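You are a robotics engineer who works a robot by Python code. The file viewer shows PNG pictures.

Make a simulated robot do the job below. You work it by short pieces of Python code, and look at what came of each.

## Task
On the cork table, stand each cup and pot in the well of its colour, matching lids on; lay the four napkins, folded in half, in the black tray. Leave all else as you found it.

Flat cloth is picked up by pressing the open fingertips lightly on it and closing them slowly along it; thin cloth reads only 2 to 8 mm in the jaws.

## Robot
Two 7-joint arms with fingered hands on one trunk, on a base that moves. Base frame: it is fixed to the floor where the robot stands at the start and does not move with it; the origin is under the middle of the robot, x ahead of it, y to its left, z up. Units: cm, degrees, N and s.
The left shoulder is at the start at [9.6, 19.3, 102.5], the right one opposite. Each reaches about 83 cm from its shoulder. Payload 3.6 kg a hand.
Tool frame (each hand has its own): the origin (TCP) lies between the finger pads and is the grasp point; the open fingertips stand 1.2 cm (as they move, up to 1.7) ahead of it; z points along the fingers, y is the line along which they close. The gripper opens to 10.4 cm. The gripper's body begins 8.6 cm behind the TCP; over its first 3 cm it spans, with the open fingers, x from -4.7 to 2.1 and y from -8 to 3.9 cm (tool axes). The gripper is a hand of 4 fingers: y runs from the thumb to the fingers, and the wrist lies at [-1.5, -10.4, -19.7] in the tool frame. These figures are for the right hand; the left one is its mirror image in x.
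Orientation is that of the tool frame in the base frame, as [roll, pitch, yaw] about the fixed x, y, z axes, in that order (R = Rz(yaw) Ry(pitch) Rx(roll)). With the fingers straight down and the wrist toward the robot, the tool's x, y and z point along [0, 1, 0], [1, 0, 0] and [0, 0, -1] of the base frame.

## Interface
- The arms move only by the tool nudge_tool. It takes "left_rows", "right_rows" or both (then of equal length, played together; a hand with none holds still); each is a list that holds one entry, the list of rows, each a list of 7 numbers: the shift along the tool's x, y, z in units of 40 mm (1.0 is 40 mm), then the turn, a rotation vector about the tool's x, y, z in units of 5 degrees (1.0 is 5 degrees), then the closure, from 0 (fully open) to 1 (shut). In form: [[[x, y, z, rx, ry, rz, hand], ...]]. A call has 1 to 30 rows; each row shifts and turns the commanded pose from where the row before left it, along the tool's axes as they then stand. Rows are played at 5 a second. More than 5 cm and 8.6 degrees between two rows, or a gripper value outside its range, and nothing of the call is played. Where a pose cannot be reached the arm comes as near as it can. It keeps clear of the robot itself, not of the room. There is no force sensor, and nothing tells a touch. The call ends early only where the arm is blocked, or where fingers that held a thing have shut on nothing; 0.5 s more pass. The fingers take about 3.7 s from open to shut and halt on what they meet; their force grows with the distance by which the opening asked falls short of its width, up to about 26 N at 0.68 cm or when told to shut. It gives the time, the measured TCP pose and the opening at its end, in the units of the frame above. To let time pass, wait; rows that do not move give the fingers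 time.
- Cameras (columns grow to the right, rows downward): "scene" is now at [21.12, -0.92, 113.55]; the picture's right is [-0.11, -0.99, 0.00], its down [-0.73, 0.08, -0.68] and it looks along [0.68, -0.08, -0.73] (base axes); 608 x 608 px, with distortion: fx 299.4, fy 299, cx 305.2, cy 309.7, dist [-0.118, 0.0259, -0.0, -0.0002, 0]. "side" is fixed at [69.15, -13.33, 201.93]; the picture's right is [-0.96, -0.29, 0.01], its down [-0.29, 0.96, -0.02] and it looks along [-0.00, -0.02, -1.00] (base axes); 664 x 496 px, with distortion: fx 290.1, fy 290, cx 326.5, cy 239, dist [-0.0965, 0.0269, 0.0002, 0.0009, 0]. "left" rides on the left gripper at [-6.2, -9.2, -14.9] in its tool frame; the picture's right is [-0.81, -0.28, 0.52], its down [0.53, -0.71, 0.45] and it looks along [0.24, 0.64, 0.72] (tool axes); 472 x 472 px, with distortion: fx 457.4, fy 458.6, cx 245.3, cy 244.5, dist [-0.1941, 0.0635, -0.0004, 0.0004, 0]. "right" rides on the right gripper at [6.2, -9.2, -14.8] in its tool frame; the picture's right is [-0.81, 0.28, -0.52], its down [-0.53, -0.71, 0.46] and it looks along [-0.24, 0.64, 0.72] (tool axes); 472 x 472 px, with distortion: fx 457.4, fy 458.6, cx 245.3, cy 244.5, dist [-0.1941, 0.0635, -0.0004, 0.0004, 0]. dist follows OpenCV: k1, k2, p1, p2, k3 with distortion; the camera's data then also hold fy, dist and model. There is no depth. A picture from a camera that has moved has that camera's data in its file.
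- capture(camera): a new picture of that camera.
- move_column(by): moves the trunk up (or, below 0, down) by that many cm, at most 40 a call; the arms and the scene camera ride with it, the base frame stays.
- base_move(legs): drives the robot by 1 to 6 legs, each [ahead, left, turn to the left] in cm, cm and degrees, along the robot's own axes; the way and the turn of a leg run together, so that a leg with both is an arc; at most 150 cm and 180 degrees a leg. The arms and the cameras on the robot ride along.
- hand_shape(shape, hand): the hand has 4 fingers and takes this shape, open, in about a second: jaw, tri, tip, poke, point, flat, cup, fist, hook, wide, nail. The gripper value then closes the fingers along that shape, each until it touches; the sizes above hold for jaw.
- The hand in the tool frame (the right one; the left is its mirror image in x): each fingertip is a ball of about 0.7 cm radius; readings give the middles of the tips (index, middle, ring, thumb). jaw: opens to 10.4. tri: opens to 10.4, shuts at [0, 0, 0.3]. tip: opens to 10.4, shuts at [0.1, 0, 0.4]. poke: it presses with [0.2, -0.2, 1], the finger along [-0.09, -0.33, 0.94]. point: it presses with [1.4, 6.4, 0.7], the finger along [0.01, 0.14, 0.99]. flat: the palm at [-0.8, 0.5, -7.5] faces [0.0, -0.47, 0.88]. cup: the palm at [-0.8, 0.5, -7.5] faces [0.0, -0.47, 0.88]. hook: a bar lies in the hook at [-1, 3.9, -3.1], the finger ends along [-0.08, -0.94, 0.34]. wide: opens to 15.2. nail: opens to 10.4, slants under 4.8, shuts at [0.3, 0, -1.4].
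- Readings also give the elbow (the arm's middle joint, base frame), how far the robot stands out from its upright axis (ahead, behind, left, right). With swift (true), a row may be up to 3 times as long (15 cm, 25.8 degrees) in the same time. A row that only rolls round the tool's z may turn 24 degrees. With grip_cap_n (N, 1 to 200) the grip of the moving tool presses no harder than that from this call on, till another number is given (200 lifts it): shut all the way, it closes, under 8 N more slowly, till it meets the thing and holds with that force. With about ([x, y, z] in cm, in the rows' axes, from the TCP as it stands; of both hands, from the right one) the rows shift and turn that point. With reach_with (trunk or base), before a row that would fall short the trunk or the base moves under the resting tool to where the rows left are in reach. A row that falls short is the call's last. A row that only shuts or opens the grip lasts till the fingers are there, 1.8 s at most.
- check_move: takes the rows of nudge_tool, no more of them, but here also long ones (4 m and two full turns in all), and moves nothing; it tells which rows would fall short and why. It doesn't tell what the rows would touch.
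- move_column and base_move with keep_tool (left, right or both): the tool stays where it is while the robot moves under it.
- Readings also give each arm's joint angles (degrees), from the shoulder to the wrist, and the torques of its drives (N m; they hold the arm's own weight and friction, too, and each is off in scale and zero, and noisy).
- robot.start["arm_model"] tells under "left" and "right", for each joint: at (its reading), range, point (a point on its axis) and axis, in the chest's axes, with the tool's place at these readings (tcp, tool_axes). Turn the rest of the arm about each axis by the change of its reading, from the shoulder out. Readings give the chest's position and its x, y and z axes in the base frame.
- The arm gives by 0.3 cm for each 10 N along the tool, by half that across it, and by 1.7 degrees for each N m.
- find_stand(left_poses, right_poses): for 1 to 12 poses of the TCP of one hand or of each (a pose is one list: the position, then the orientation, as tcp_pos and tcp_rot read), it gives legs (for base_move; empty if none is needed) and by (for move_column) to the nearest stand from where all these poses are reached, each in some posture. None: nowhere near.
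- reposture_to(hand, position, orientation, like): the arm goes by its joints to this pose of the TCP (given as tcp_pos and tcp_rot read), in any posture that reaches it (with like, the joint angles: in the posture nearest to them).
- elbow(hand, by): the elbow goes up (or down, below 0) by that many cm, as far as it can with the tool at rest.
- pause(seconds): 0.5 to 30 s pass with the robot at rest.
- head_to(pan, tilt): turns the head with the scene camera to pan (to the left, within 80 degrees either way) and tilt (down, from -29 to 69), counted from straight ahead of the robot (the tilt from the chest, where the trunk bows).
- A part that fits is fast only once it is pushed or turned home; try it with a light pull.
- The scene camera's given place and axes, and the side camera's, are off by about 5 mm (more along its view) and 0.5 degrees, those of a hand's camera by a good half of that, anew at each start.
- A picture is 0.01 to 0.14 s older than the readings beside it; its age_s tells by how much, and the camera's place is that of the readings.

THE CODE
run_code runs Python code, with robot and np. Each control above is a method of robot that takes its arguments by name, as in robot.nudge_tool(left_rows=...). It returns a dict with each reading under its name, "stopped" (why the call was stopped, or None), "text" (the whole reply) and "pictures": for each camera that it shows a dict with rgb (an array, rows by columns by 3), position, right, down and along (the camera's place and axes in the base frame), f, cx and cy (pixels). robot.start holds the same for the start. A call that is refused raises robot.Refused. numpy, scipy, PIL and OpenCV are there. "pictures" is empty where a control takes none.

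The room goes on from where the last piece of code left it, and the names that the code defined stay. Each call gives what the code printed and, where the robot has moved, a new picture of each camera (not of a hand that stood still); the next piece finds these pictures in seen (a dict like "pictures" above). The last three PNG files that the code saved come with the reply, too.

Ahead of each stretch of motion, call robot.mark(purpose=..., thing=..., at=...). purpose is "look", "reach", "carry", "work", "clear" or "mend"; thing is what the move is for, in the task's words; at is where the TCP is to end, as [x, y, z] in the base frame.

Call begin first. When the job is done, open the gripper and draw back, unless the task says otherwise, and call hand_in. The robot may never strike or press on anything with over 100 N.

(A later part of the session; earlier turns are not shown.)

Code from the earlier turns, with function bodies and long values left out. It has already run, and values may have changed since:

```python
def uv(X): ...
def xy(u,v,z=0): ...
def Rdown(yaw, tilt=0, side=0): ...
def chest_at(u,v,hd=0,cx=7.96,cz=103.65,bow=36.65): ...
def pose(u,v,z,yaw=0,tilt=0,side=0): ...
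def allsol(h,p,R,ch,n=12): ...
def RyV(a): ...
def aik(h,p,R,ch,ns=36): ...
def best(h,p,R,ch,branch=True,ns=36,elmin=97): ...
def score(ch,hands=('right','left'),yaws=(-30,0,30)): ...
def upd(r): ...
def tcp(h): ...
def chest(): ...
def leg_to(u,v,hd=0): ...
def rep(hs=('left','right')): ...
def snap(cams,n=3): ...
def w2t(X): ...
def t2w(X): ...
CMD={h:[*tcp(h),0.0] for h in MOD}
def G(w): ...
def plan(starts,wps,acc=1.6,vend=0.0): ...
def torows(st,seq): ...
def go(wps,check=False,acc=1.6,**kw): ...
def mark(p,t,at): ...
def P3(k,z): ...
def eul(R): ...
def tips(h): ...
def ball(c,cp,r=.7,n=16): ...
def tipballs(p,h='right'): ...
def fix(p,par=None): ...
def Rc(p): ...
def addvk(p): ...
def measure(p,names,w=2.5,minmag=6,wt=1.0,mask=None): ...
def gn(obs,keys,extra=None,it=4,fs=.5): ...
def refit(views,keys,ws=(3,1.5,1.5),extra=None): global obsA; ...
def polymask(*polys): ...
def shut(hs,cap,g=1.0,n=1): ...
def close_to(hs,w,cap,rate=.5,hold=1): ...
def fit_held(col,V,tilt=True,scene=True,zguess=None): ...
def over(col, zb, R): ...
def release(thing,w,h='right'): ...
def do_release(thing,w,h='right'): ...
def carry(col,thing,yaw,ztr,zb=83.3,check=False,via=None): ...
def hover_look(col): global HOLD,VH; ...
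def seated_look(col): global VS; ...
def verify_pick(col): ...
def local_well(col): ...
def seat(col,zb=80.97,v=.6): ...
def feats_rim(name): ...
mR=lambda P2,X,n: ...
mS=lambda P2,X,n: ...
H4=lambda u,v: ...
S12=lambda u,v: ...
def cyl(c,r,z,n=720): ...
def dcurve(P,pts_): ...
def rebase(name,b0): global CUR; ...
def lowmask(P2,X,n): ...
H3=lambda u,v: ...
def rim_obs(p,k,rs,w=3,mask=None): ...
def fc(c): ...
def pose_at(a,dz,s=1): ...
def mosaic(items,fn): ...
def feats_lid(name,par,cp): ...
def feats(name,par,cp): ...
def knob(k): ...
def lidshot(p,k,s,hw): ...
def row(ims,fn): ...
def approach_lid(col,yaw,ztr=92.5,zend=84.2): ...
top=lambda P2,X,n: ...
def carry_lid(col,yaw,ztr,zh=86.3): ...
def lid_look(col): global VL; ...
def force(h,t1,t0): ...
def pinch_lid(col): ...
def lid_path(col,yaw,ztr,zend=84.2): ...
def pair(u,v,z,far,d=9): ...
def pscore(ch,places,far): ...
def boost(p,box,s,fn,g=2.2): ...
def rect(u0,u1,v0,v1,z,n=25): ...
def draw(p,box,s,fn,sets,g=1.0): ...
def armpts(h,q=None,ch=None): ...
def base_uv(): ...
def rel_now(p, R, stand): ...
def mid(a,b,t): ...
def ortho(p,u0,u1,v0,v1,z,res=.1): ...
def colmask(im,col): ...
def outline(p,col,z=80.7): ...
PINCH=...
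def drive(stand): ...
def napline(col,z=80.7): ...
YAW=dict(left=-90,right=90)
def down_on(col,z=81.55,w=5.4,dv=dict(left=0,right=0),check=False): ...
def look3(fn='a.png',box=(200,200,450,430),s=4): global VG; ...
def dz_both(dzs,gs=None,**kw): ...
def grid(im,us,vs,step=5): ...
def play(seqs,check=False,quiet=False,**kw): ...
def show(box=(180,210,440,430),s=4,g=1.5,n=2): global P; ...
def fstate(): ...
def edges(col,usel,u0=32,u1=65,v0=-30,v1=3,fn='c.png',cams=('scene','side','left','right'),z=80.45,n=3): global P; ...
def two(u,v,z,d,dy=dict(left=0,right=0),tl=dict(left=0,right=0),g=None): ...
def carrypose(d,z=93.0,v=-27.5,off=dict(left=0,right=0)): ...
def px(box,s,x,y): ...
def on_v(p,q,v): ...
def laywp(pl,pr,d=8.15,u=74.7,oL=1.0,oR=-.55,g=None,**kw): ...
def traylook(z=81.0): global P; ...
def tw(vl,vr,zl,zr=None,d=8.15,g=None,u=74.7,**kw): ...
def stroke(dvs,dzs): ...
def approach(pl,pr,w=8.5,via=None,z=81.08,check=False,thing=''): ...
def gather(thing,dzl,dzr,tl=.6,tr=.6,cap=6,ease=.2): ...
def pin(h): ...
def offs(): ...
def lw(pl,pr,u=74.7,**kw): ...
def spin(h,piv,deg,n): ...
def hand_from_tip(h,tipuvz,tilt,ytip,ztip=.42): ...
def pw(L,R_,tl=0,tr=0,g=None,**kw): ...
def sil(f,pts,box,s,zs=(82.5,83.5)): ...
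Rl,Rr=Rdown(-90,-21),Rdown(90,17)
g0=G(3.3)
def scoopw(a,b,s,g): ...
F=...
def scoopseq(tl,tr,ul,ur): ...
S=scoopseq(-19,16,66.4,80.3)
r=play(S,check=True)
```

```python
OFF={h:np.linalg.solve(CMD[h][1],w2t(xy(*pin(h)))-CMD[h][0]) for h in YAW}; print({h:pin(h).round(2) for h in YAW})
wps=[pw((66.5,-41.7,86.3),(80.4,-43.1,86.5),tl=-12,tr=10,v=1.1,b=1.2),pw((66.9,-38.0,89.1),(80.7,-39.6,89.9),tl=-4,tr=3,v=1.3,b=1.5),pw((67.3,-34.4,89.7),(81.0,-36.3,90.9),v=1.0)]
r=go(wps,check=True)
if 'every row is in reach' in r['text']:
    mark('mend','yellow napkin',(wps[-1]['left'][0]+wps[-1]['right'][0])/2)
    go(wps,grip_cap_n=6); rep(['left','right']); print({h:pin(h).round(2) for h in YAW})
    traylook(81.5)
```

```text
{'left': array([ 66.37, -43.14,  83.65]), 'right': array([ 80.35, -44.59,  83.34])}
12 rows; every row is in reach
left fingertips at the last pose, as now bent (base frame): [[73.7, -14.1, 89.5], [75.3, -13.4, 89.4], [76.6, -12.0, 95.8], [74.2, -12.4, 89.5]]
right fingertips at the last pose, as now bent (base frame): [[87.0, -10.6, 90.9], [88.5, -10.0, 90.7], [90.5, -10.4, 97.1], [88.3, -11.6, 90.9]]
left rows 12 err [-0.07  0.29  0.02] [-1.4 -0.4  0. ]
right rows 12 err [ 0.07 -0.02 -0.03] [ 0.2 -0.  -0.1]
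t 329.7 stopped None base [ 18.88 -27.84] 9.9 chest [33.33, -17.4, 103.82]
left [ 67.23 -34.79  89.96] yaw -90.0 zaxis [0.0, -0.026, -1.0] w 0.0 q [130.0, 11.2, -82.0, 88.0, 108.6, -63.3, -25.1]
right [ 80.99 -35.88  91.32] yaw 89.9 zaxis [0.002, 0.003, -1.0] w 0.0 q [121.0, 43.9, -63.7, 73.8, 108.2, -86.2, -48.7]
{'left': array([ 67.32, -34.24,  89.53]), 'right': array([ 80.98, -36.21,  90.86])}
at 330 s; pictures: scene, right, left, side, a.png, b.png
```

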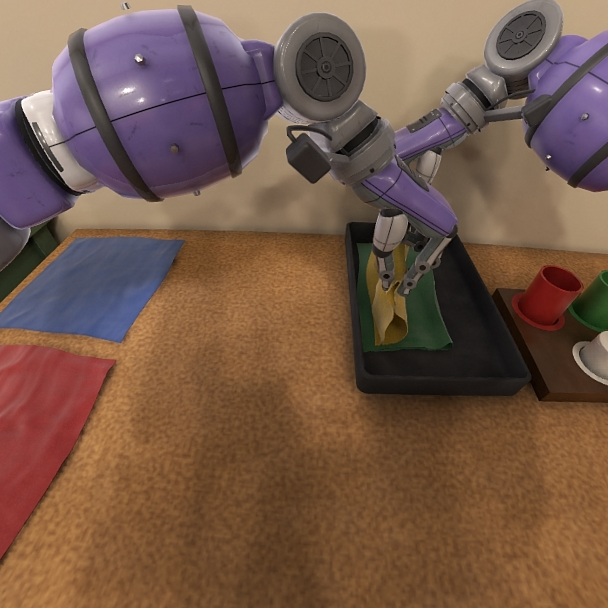

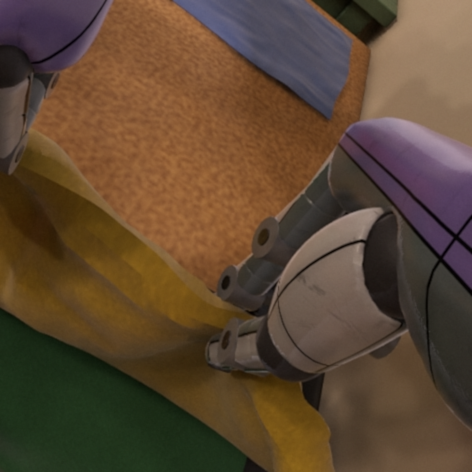

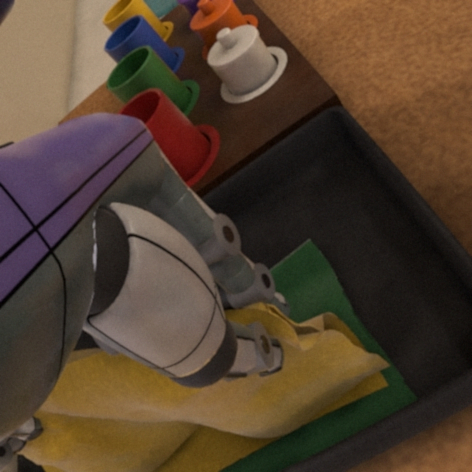

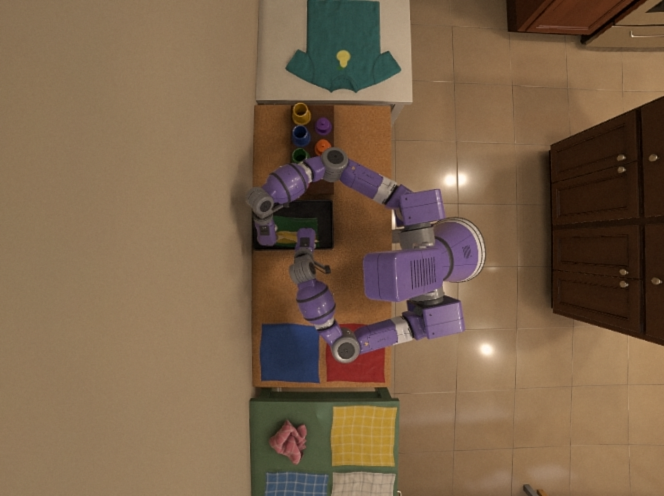

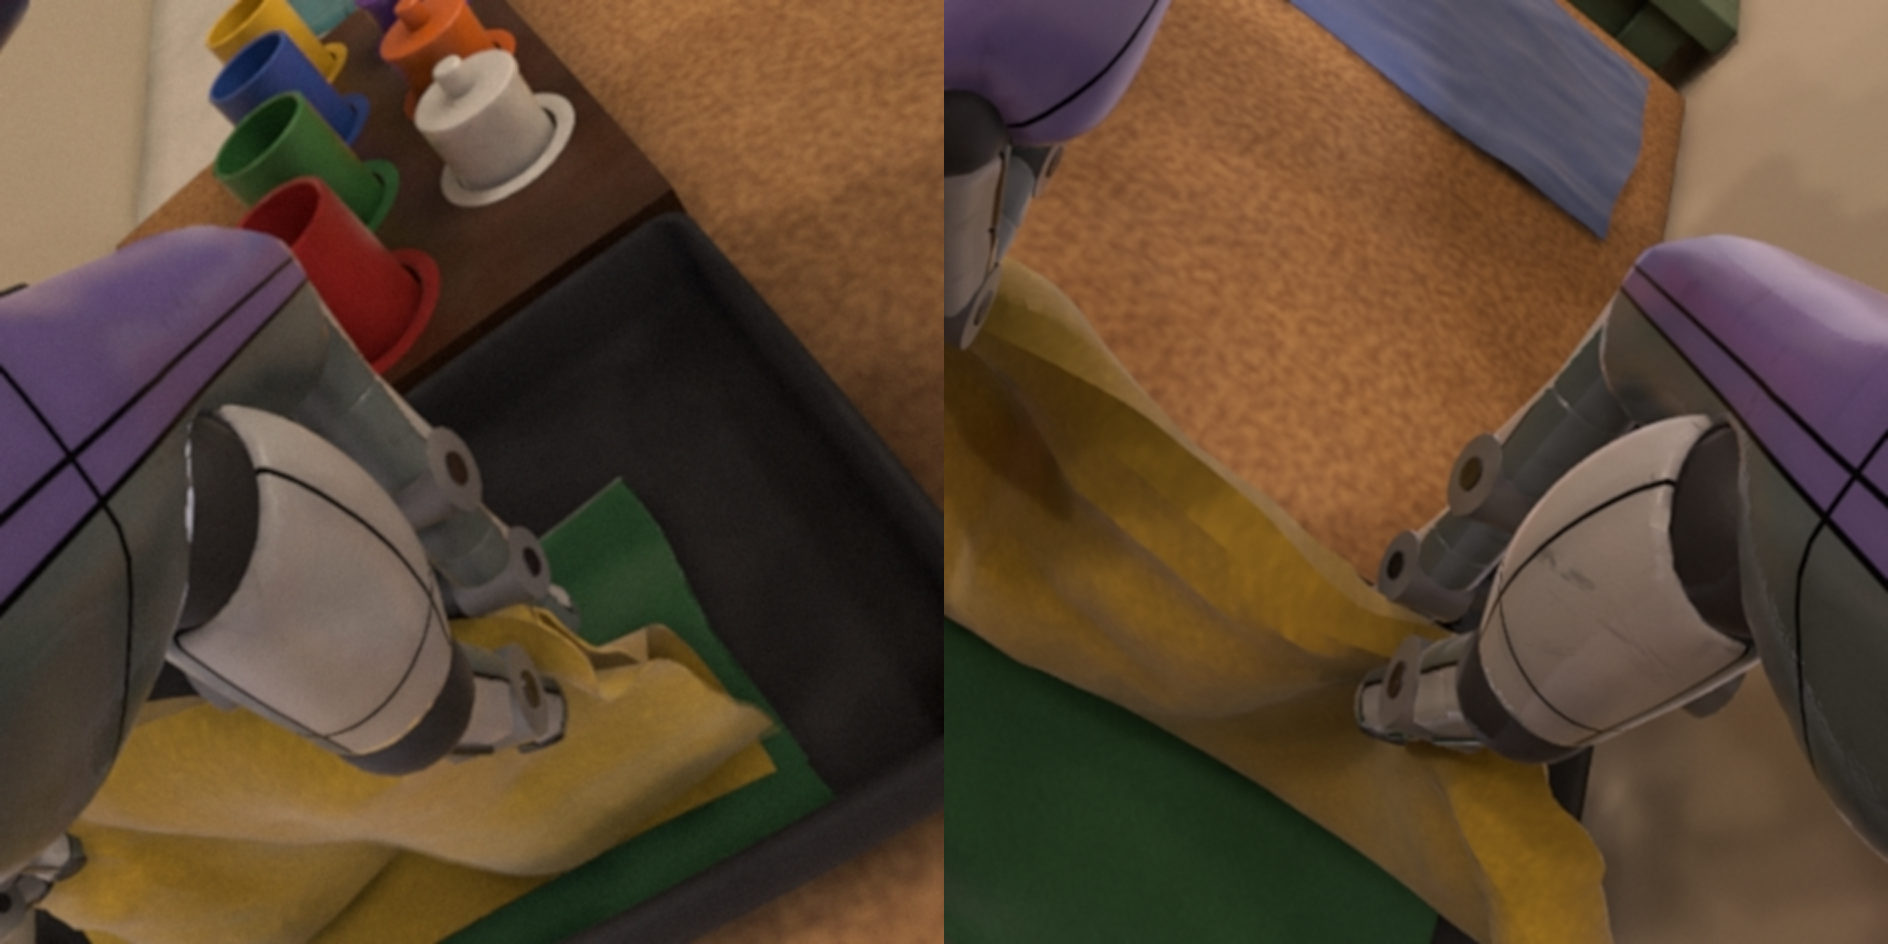

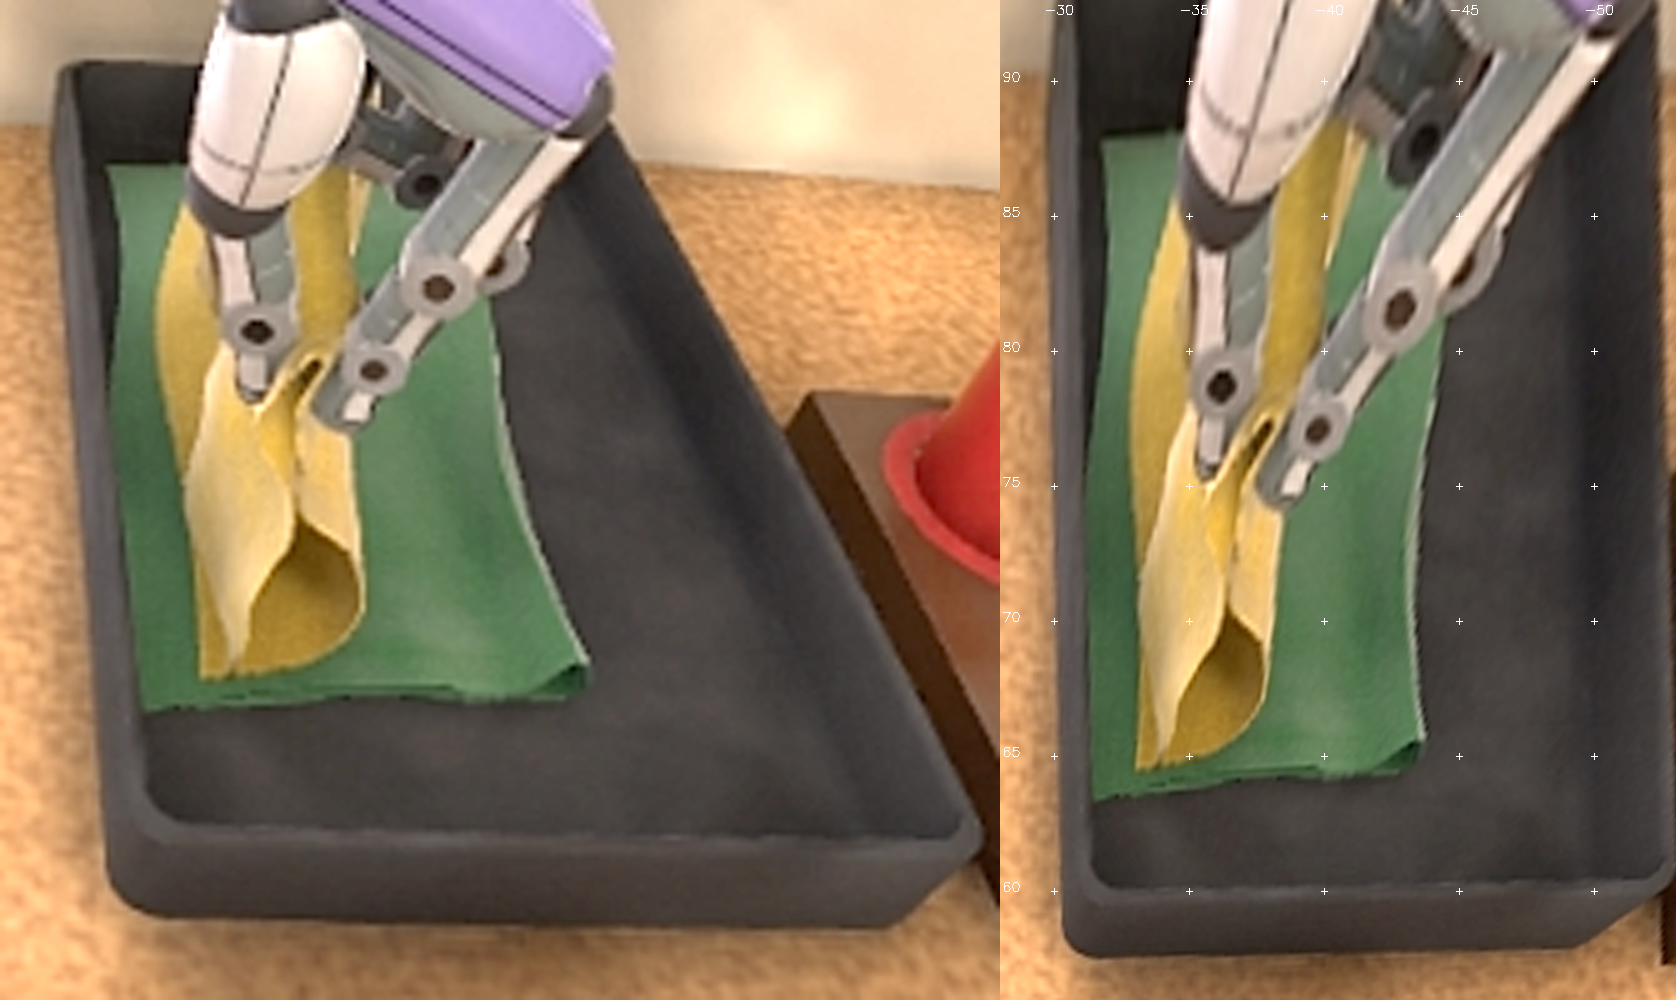

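```python
wps=[pw((67.3,-34.3,88.4),(81.0,-35.6,90.1),v=.7,b=.4),pw((67.3,-35.8,87.4),(81.0,-37.2,88.9),tl=-4,tr=3,v=.9,b=.8),pw((67.3,-37.4,86.0),(81.0,-39.3,87.0),tl=-10,tr=8,v=1.0,b=.8),pw((67.3,-38.6,84.7),(81.0,-41.1,85.0),tl=-15,tr=12,v=1.0,b=.6),pw((67.3,-39.3,83.8),(81.0,-42.1,83.8),tl=-18,tr=15,v=.7)]
r=go(wps,check=True)
if 'every row is in reach' in r['text']:
    mark('mend','yellow napkin',(wps[-1]['left'][0]+wps[-1]['right'][0])/2)
    go(wps,grip_cap_n=6); rep(['left','right']); print({h:pin(h).round(2) for h in YAW})
    traylook(81.5)
```

```text
14 rows; every row is in reach
left fingertips at the last pose, as now bent (base frame): [[75.1, -18.8, 83.5], [76.8, -18.2, 83.4], [78.8, -19.2, 90.4], [75.7, -17.2, 83.9]]
right fingertips at the last pose, as now bent (base frame): [[88.7, -16.2, 84.0], [90.2, -15.6, 83.9], [92.8, -17.4, 90.6], [90.0, -17.1, 83.7]]
left rows 14 err [-0.14  0.04  0.1 ] [-1.2 -0.5  0. ]
right rows 14 err [ 0.09 -0.09 -0.04] [-0.2  0.2 -0.2]
t 333.2 stopped None base [ 18.88 -27.84] 9.9 chest [33.32, -17.43, 103.87]
left [ 67.16 -39.98  83.93] yaw -89.9 zaxis [0.002, 0.287, -0.958] w 0.0 q [132.6, -8.8, -91.8, 71.3, 103.7, -70.3, -21.1]
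right [ 81.   -41.88  84.33] yaw 89.8 zaxis [-0.003, 0.257, -0.966] w 0.0 q [104.9, 53.5, -56.9, 70.7, 120.7, -79.6, -68.2]
{'left': array([ 67.26, -39.32,  83.68]), 'right': array([ 80.99, -42.08,  83.78])}
at 333 s; pictures: scene, right, left, side, a.png, b.png
```

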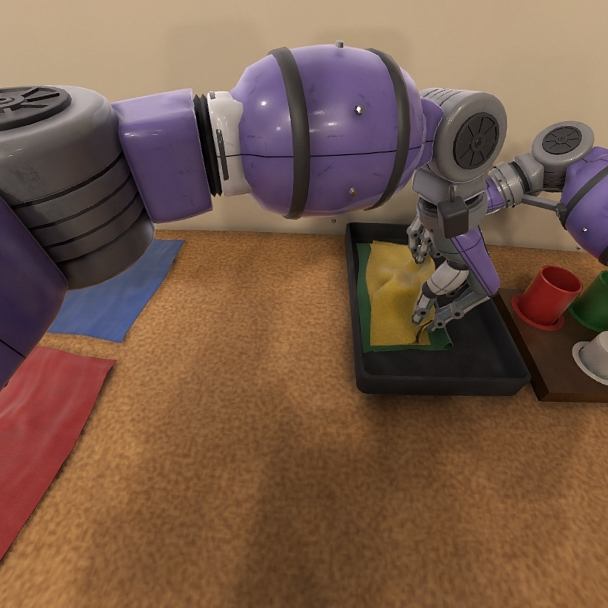

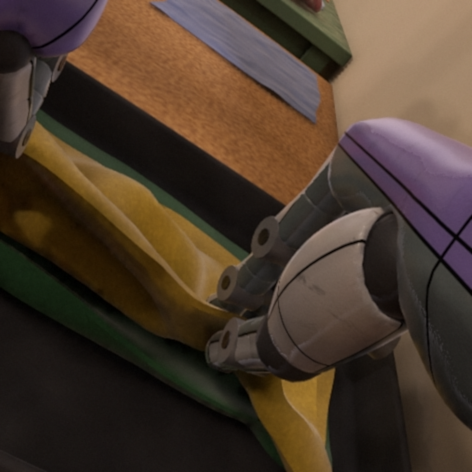

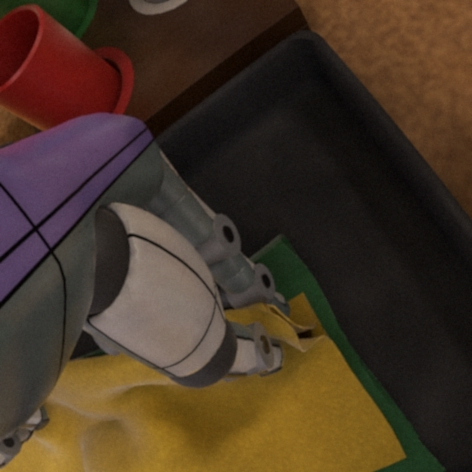

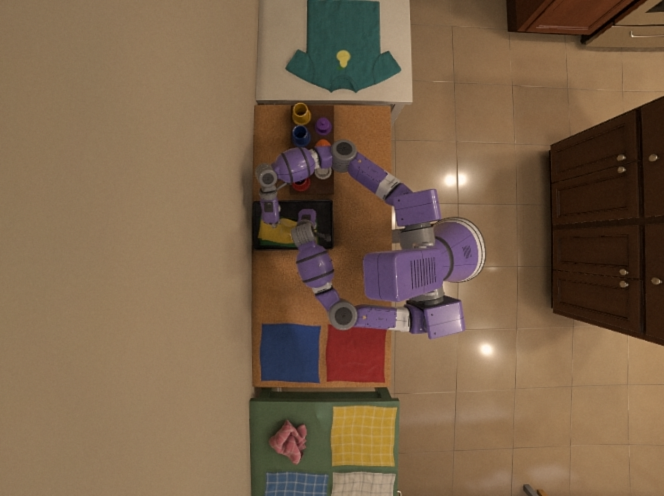

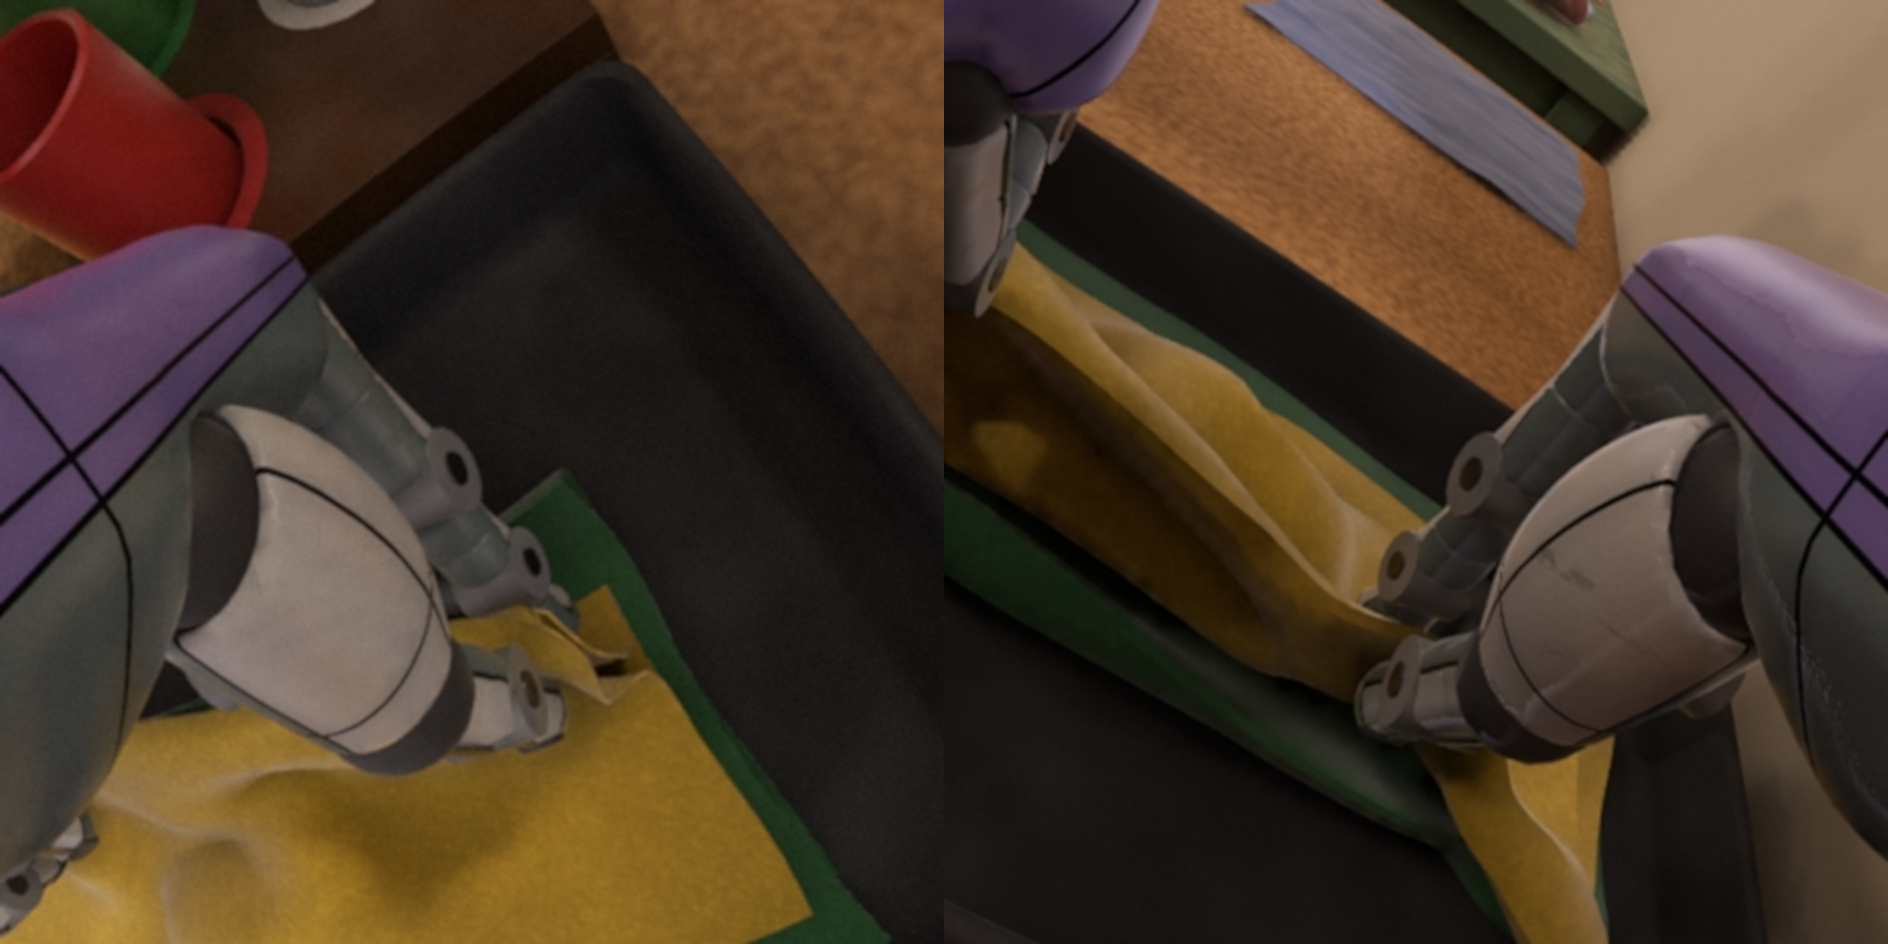

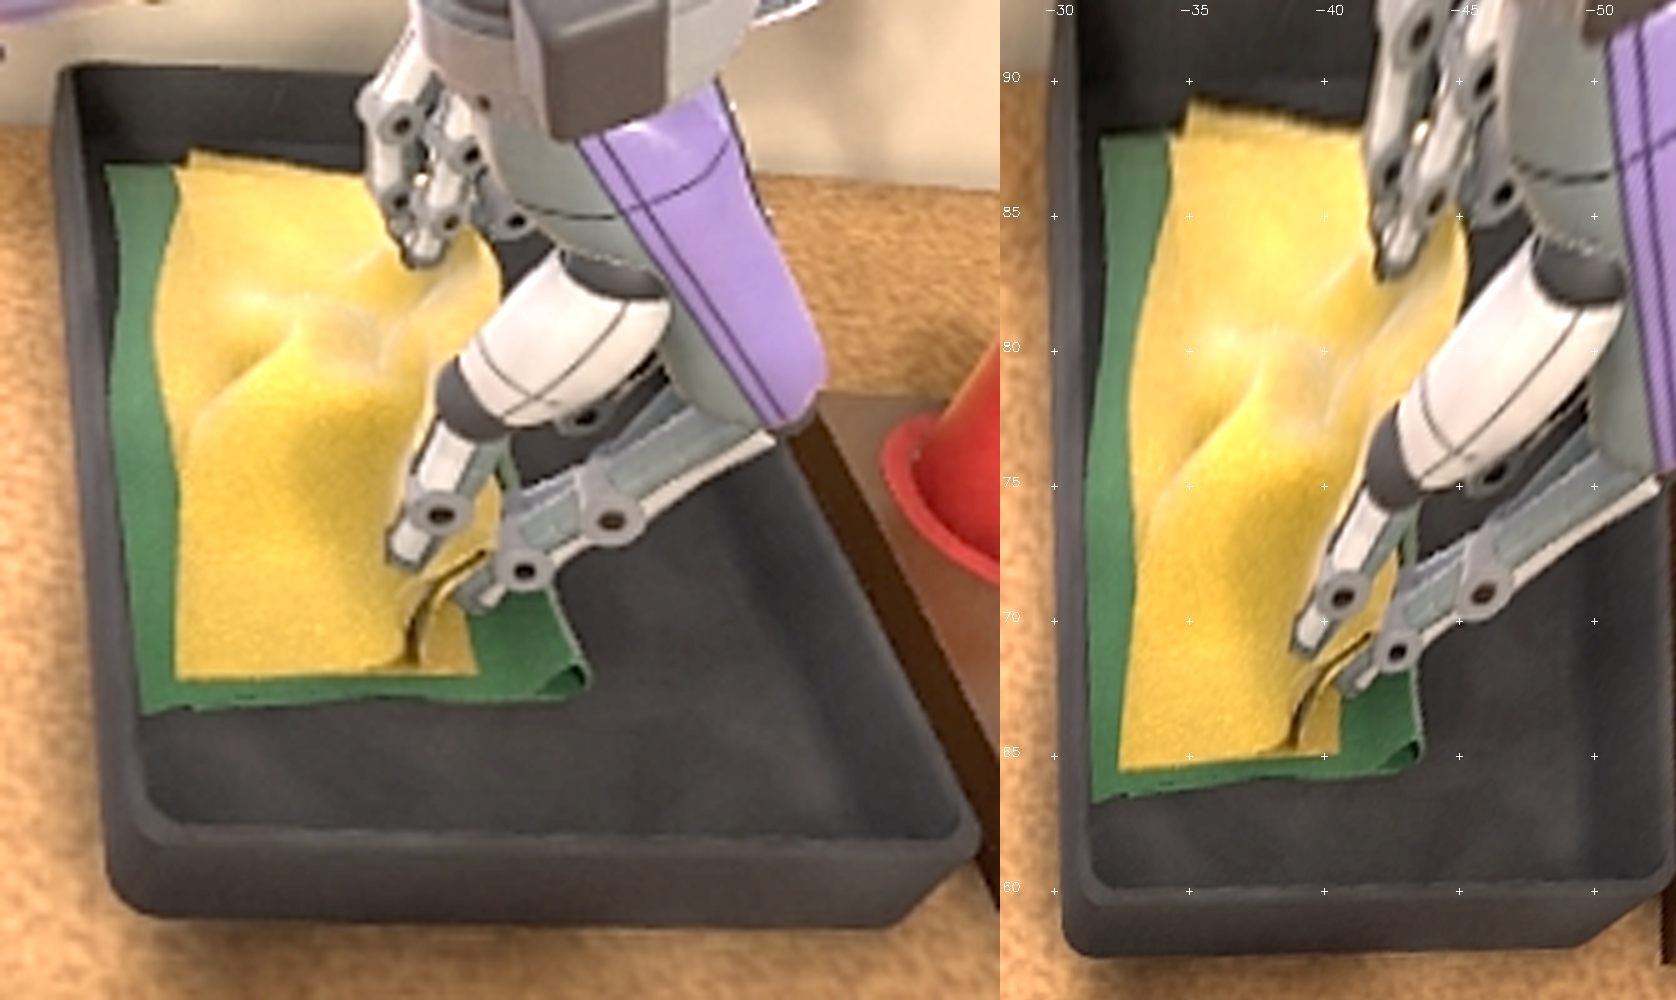

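```python
S={h:[] for h in YAW}
rel=[((-39.45,83.85),(-42.4,83.9),2.4),((-39.55,83.9),(-42.6,83.95),2.4),((-39.7,83.95),(-42.75,84.0),2.4),((-39.9,84.05),(-42.9,84.1),2.4),((-40.3,84.2),(-43.2,84.25),2.4),((-40.9,84.5),(-43.6,84.5),2.4),((-41.7,84.9),(-44.2,84.9),2.4),((-42.6,85.4),(-44.9,85.4),2.4),((-43.3,86.3),(-45.3,86.3),2.4),((-43.5,87.6),(-45.2,87.7),2.4),((-43.0,89.2),(-44.4,89.3),2.4),((-42.5,90.2),(-43.7,90.2),2.4)]
for i,(a,b,w) in enumerate(rel):
    k=min(1,1-(i-3)/8); q=pw((67.3,*a),(81.0,*b),tl=-18*k,tr=15*k,g=G(w))
    for h in YAW: S[h].append(q[h])
r=play(S,check=True)
if 'every row is in reach' in r['text']:
    mark('clear','yellow napkin',(S['left'][-1][0]+S['right'][-1][0])/2)
    play(S); rep(['left','right'])
    traylook(81.5)
```

```text
12 rows; every row is in reach
left fingertips at the last pose, as now bent (base frame): [[76.0, -21.8, 90.2], [77.7, -21.2, 90.1], [79.1, -20.1, 97.2], [76.6, -20.2, 90.2]]
right fingertips at the last pose, as now bent (base frame): [[89.2, -17.7, 90.3], [90.7, -17.1, 90.1], [92.7, -17.2, 97.3], [90.4, -18.6, 90.3]]
left rows 12 err [-0.14  0.17  0.21] [-1.3 -0.5  0. ]
right rows 12 err [ 0.05 -0.05  0.07] [ 0.  -0.1 -0.2]
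t 336.1 stopped None base [ 18.88 -27.84] 9.9 chest [33.34, -17.43, 103.77]
left [ 67.16 -43.01  90.65] yaw -90.0 zaxis [0.002, -0.024, -1.0] w 2.5 q [133.3, -2.7, -84.4, 76.5, 109.4, -60.7, -23.0]
right [ 80.96 -43.31  90.72] yaw 89.8 zaxis [0.002, -0.0, -1.0] w 2.43 q [119.5, 51.0, -61.9, 71.6, 110.3, -90.5, -56.7]
at 336 s; pictures: scene, right, left, side, a.png, b.png
```

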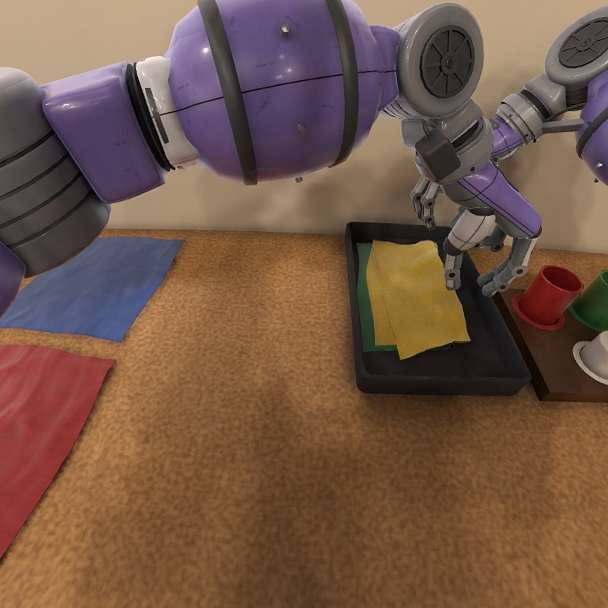

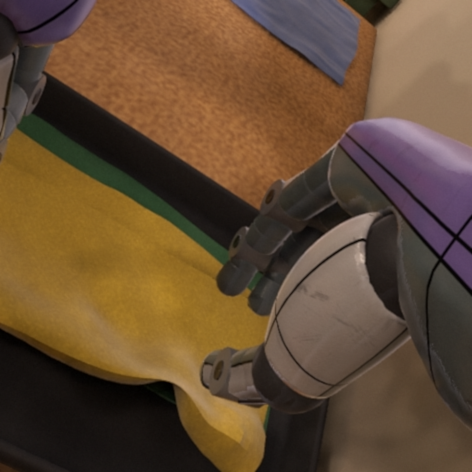

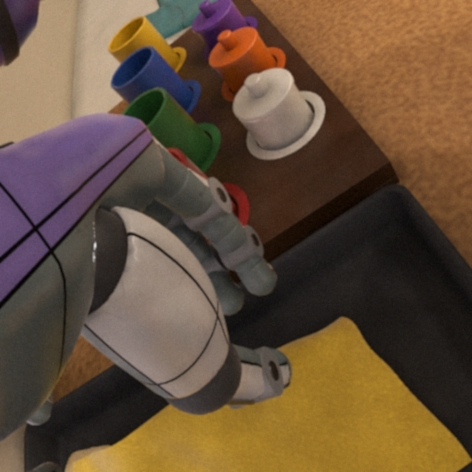

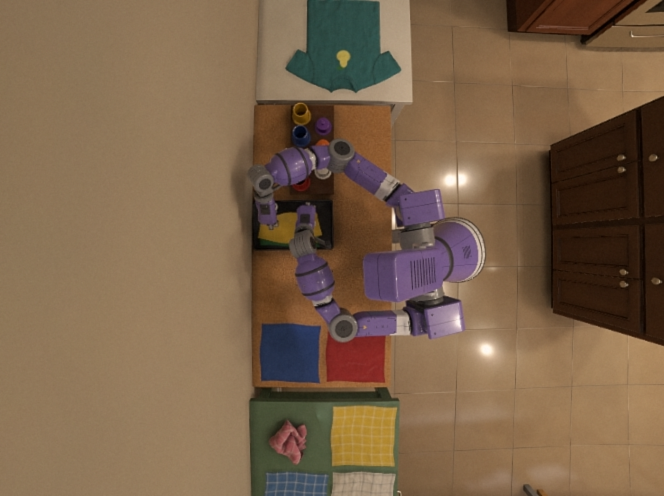

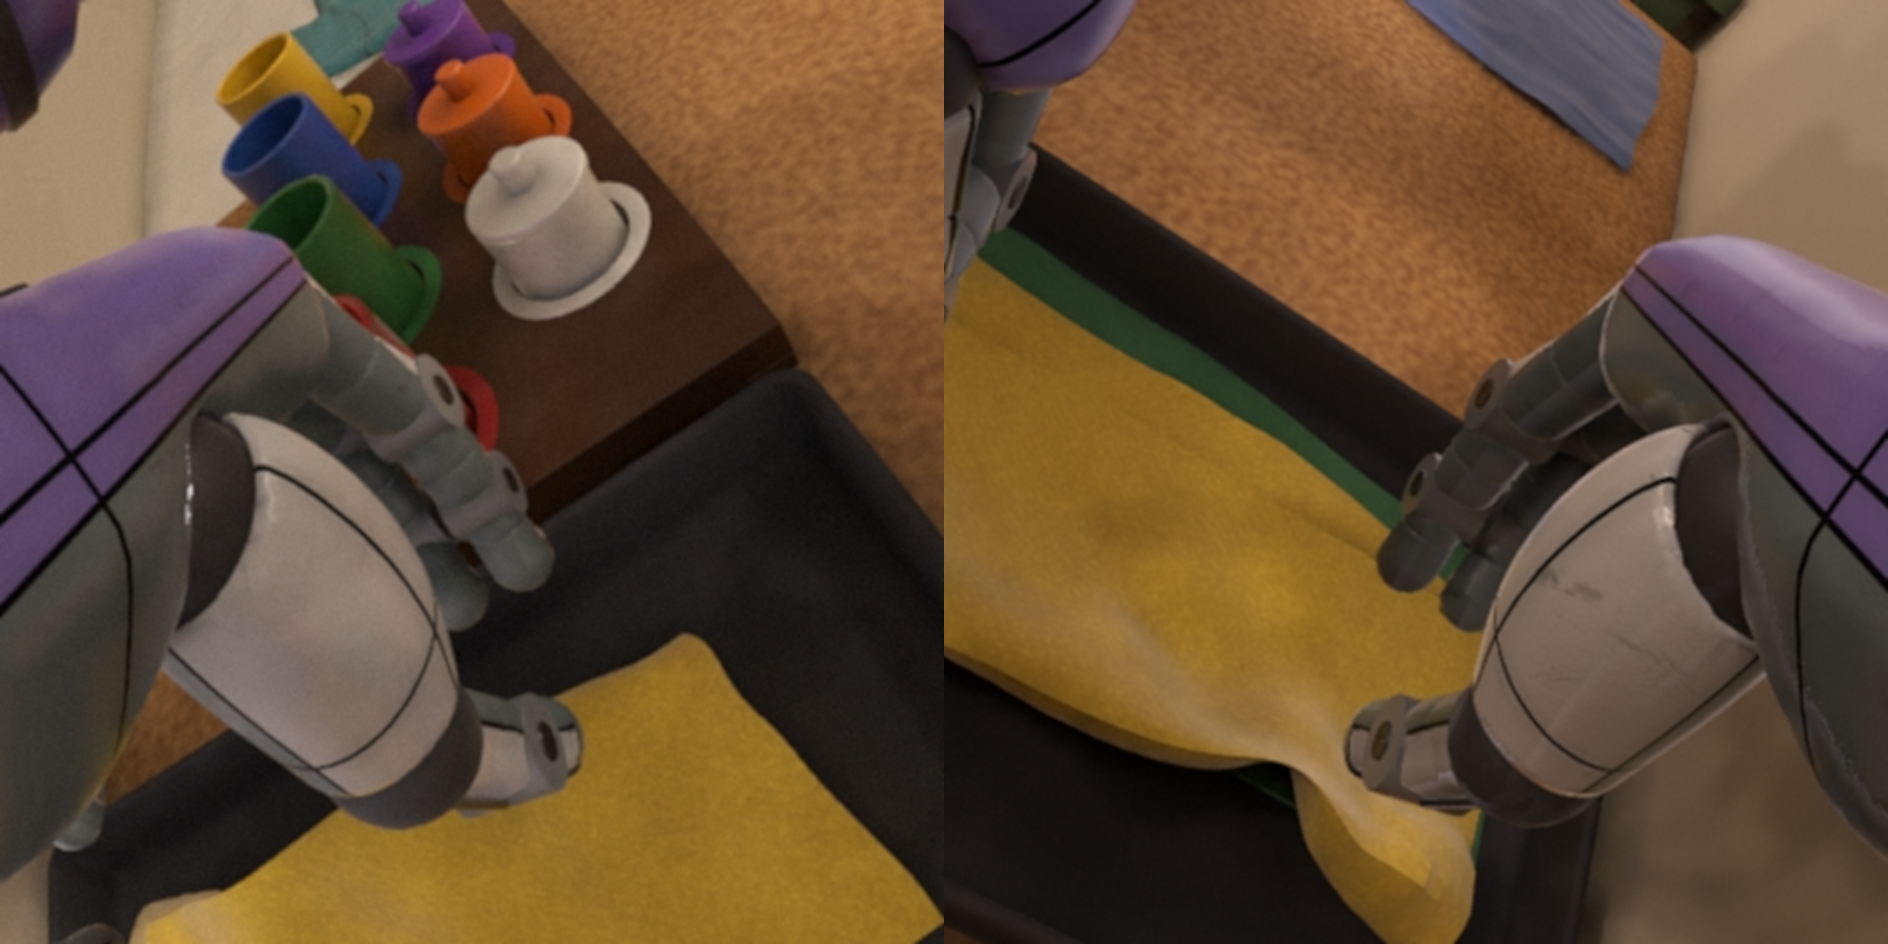

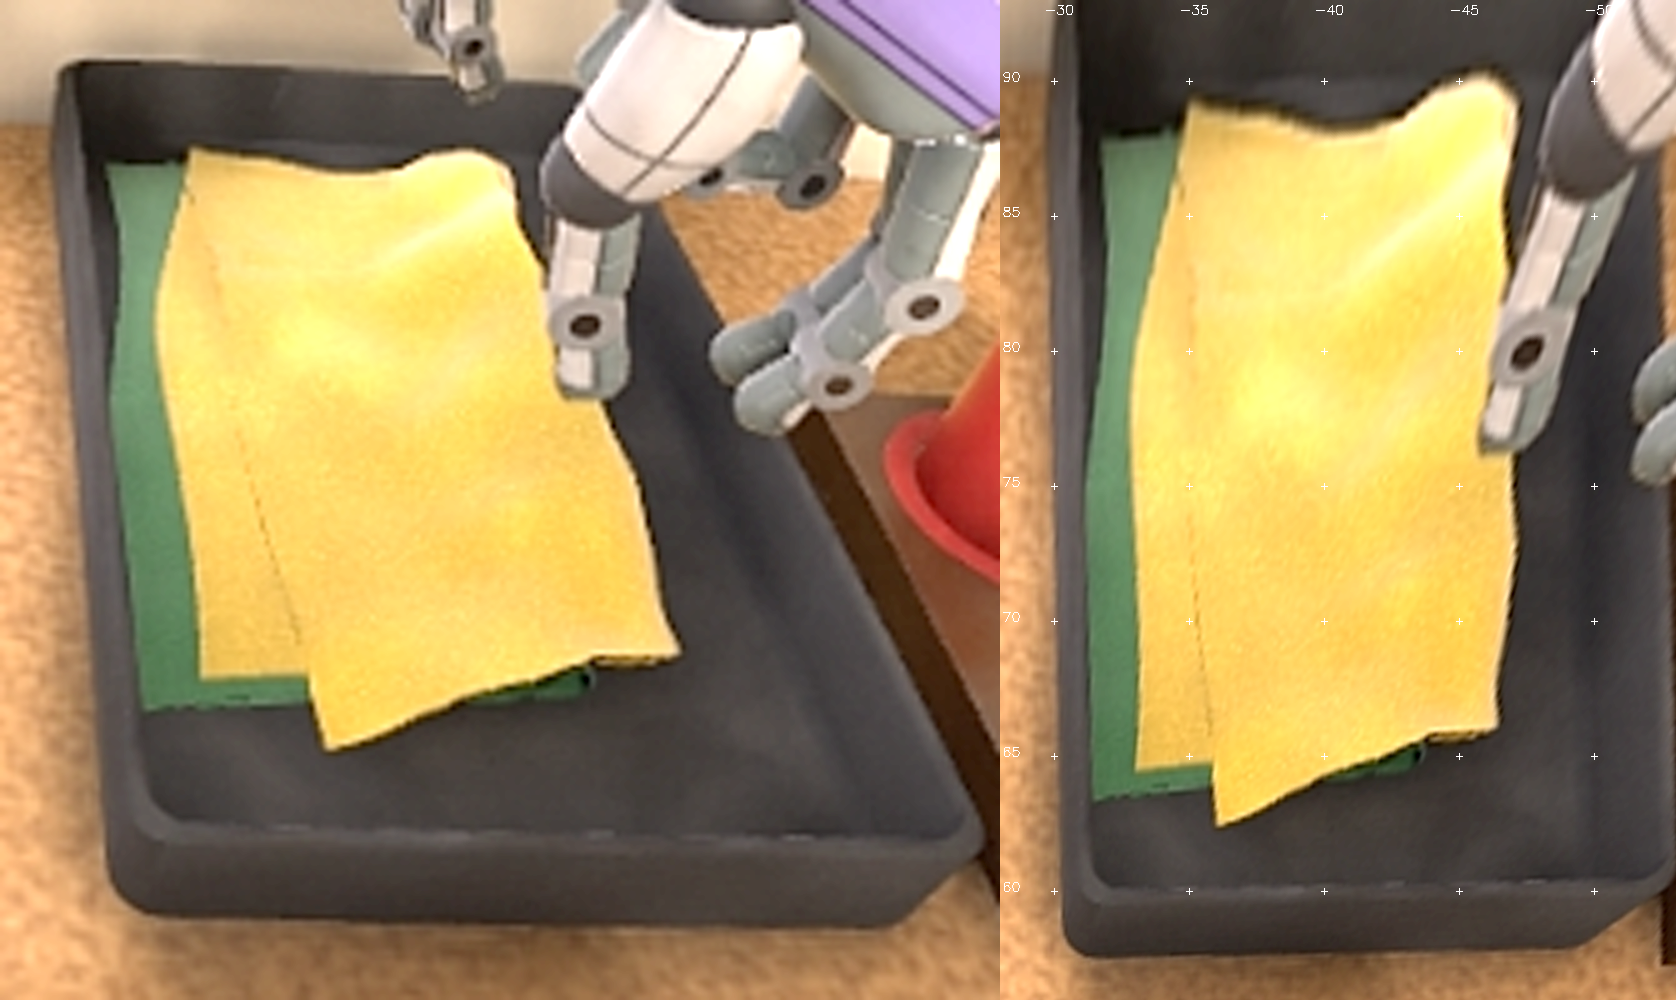

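```python
print(PINCH)
edges('red',[38,40.3,44,48,52,56.8,59],u0=32,u1=64,v0=-3,v1=30,cams=('scene','side'),z=80.35,n=4)
```

```text
{'green': {'left': (40.3, -14.02), 'right': (56.8, -14.72)}, 'yellow': {'left': (68.2, -14.03), 'right': (84.6, -14.77)}, 'red': {'left': (40.3, 13.92), 'right': (56.8, 13.22)}, 'blue': {'left': (68.3, 13.83), 'right': (84.5, 13.27)}}
scene: 38 1.5 1.5 | 40.3 3.6 1.7 | 44 6.8 1.3 | 48 10.1 0.8 | 52 13.5 0.8 | 56.8 17.6 1.2 | 59 19.5 1.3 | 
side: 38 26.4 6.1 | 40.3 26.3 6.2 | 44 26.3 6.3 | 48 26.1 6.5 | 52 25.8 8.6 | 56.8 25.6 8.0 | 59 25.8 5.8 | 
at 336 s; pictures: c.png
```

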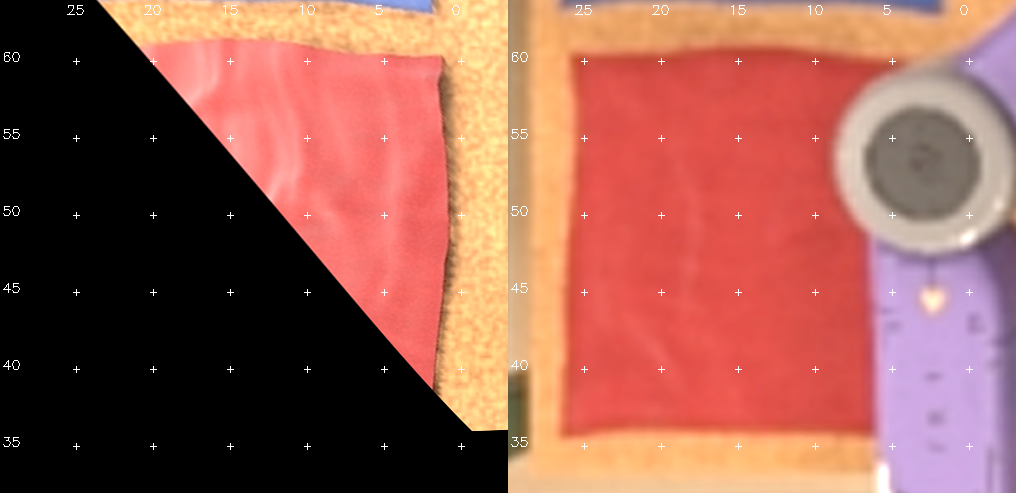

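```python
REDST=(-2.5,8,15)
for h,(u,v) in PINCH['red'].items():
    for z in (81,93): print(h,z,round(best(h,xy(u,v,z),Rdown(YAW[h]),chest_at(*REDST))[0],1))
print(leg_to(*REDST))
mark('reach','red napkin',w2t(xy(48.5,13.6,81)))
drive(REDST); rep(['left','right'])
edges('red',[38,40.3,44,48,52,56.8,59],u0=32,u1=64,v0=-3,v1=30,cams=('scene','side','right'),z=80.35,n=4)
```

```text
left 81 49.5
left 93 40.4
right 81 51.3
right 93 37.9
[-13.142900295399395, 39.622367902093615, 5.080000000000002]
t 340.0 stopped None base [-2.38  8.59] 15.4 chest [1.76, 11.81, 103.76]
left [46.96 -1.82 90.62] yaw -84.5 zaxis [0.002, -0.024, -1.0] w 2.5 q [133.2, -2.6, -84.4, 76.5, 109.4, -60.8, -23.0]
right [60.74 -0.85 90.68] yaw 95.3 zaxis [0.002, 0.002, -1.0] w 2.43 q [119.4, 51.0, -61.9, 71.5, 110.4, -90.4, -56.8]
t 340.0 stopped None base [-2.38  8.59] 15.4 chest [1.76, 11.81, 103.76]
left [46.96 -1.82 90.62] yaw -84.5 zaxis [0.002, -0.024, -1.0] w 2.5 q [133.2, -2.6, -84.4, 76.5, 109.4, -60.8, -23.0]
right [60.74 -0.85 90.68] yaw 95.3 zaxis [0.002, 0.002, -1.0] w 2.43 q [119.4, 51.0, -61.9, 71.5, 110.4, -90.4, -56.8]
scene: 38 26.6 1.9 | 40.3 26.5 1.8 | 44 26.5 1.3 | 48 26.4 0.8 | 52 26.0 0.8 | 56.8 25.7 1.1 | 59 26.0 1.1 | 
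side: 38 21.2 1.8 | 40.3 12.6 1.6 | 48 26.1 15.1 | 52 25.8 0.8 | 56.8 25.6 1.1 | 59 25.8 9.2 | 
right: 40.3 26.6 21.0 | 44 26.7 6.9 | 48 26.6 2.2 | 52 26.3 0.8 | 56.8 25.8 1.2 | 59 26.2 1.2 |
at 340 s; pictures: scene, right, left, side, c.png
```

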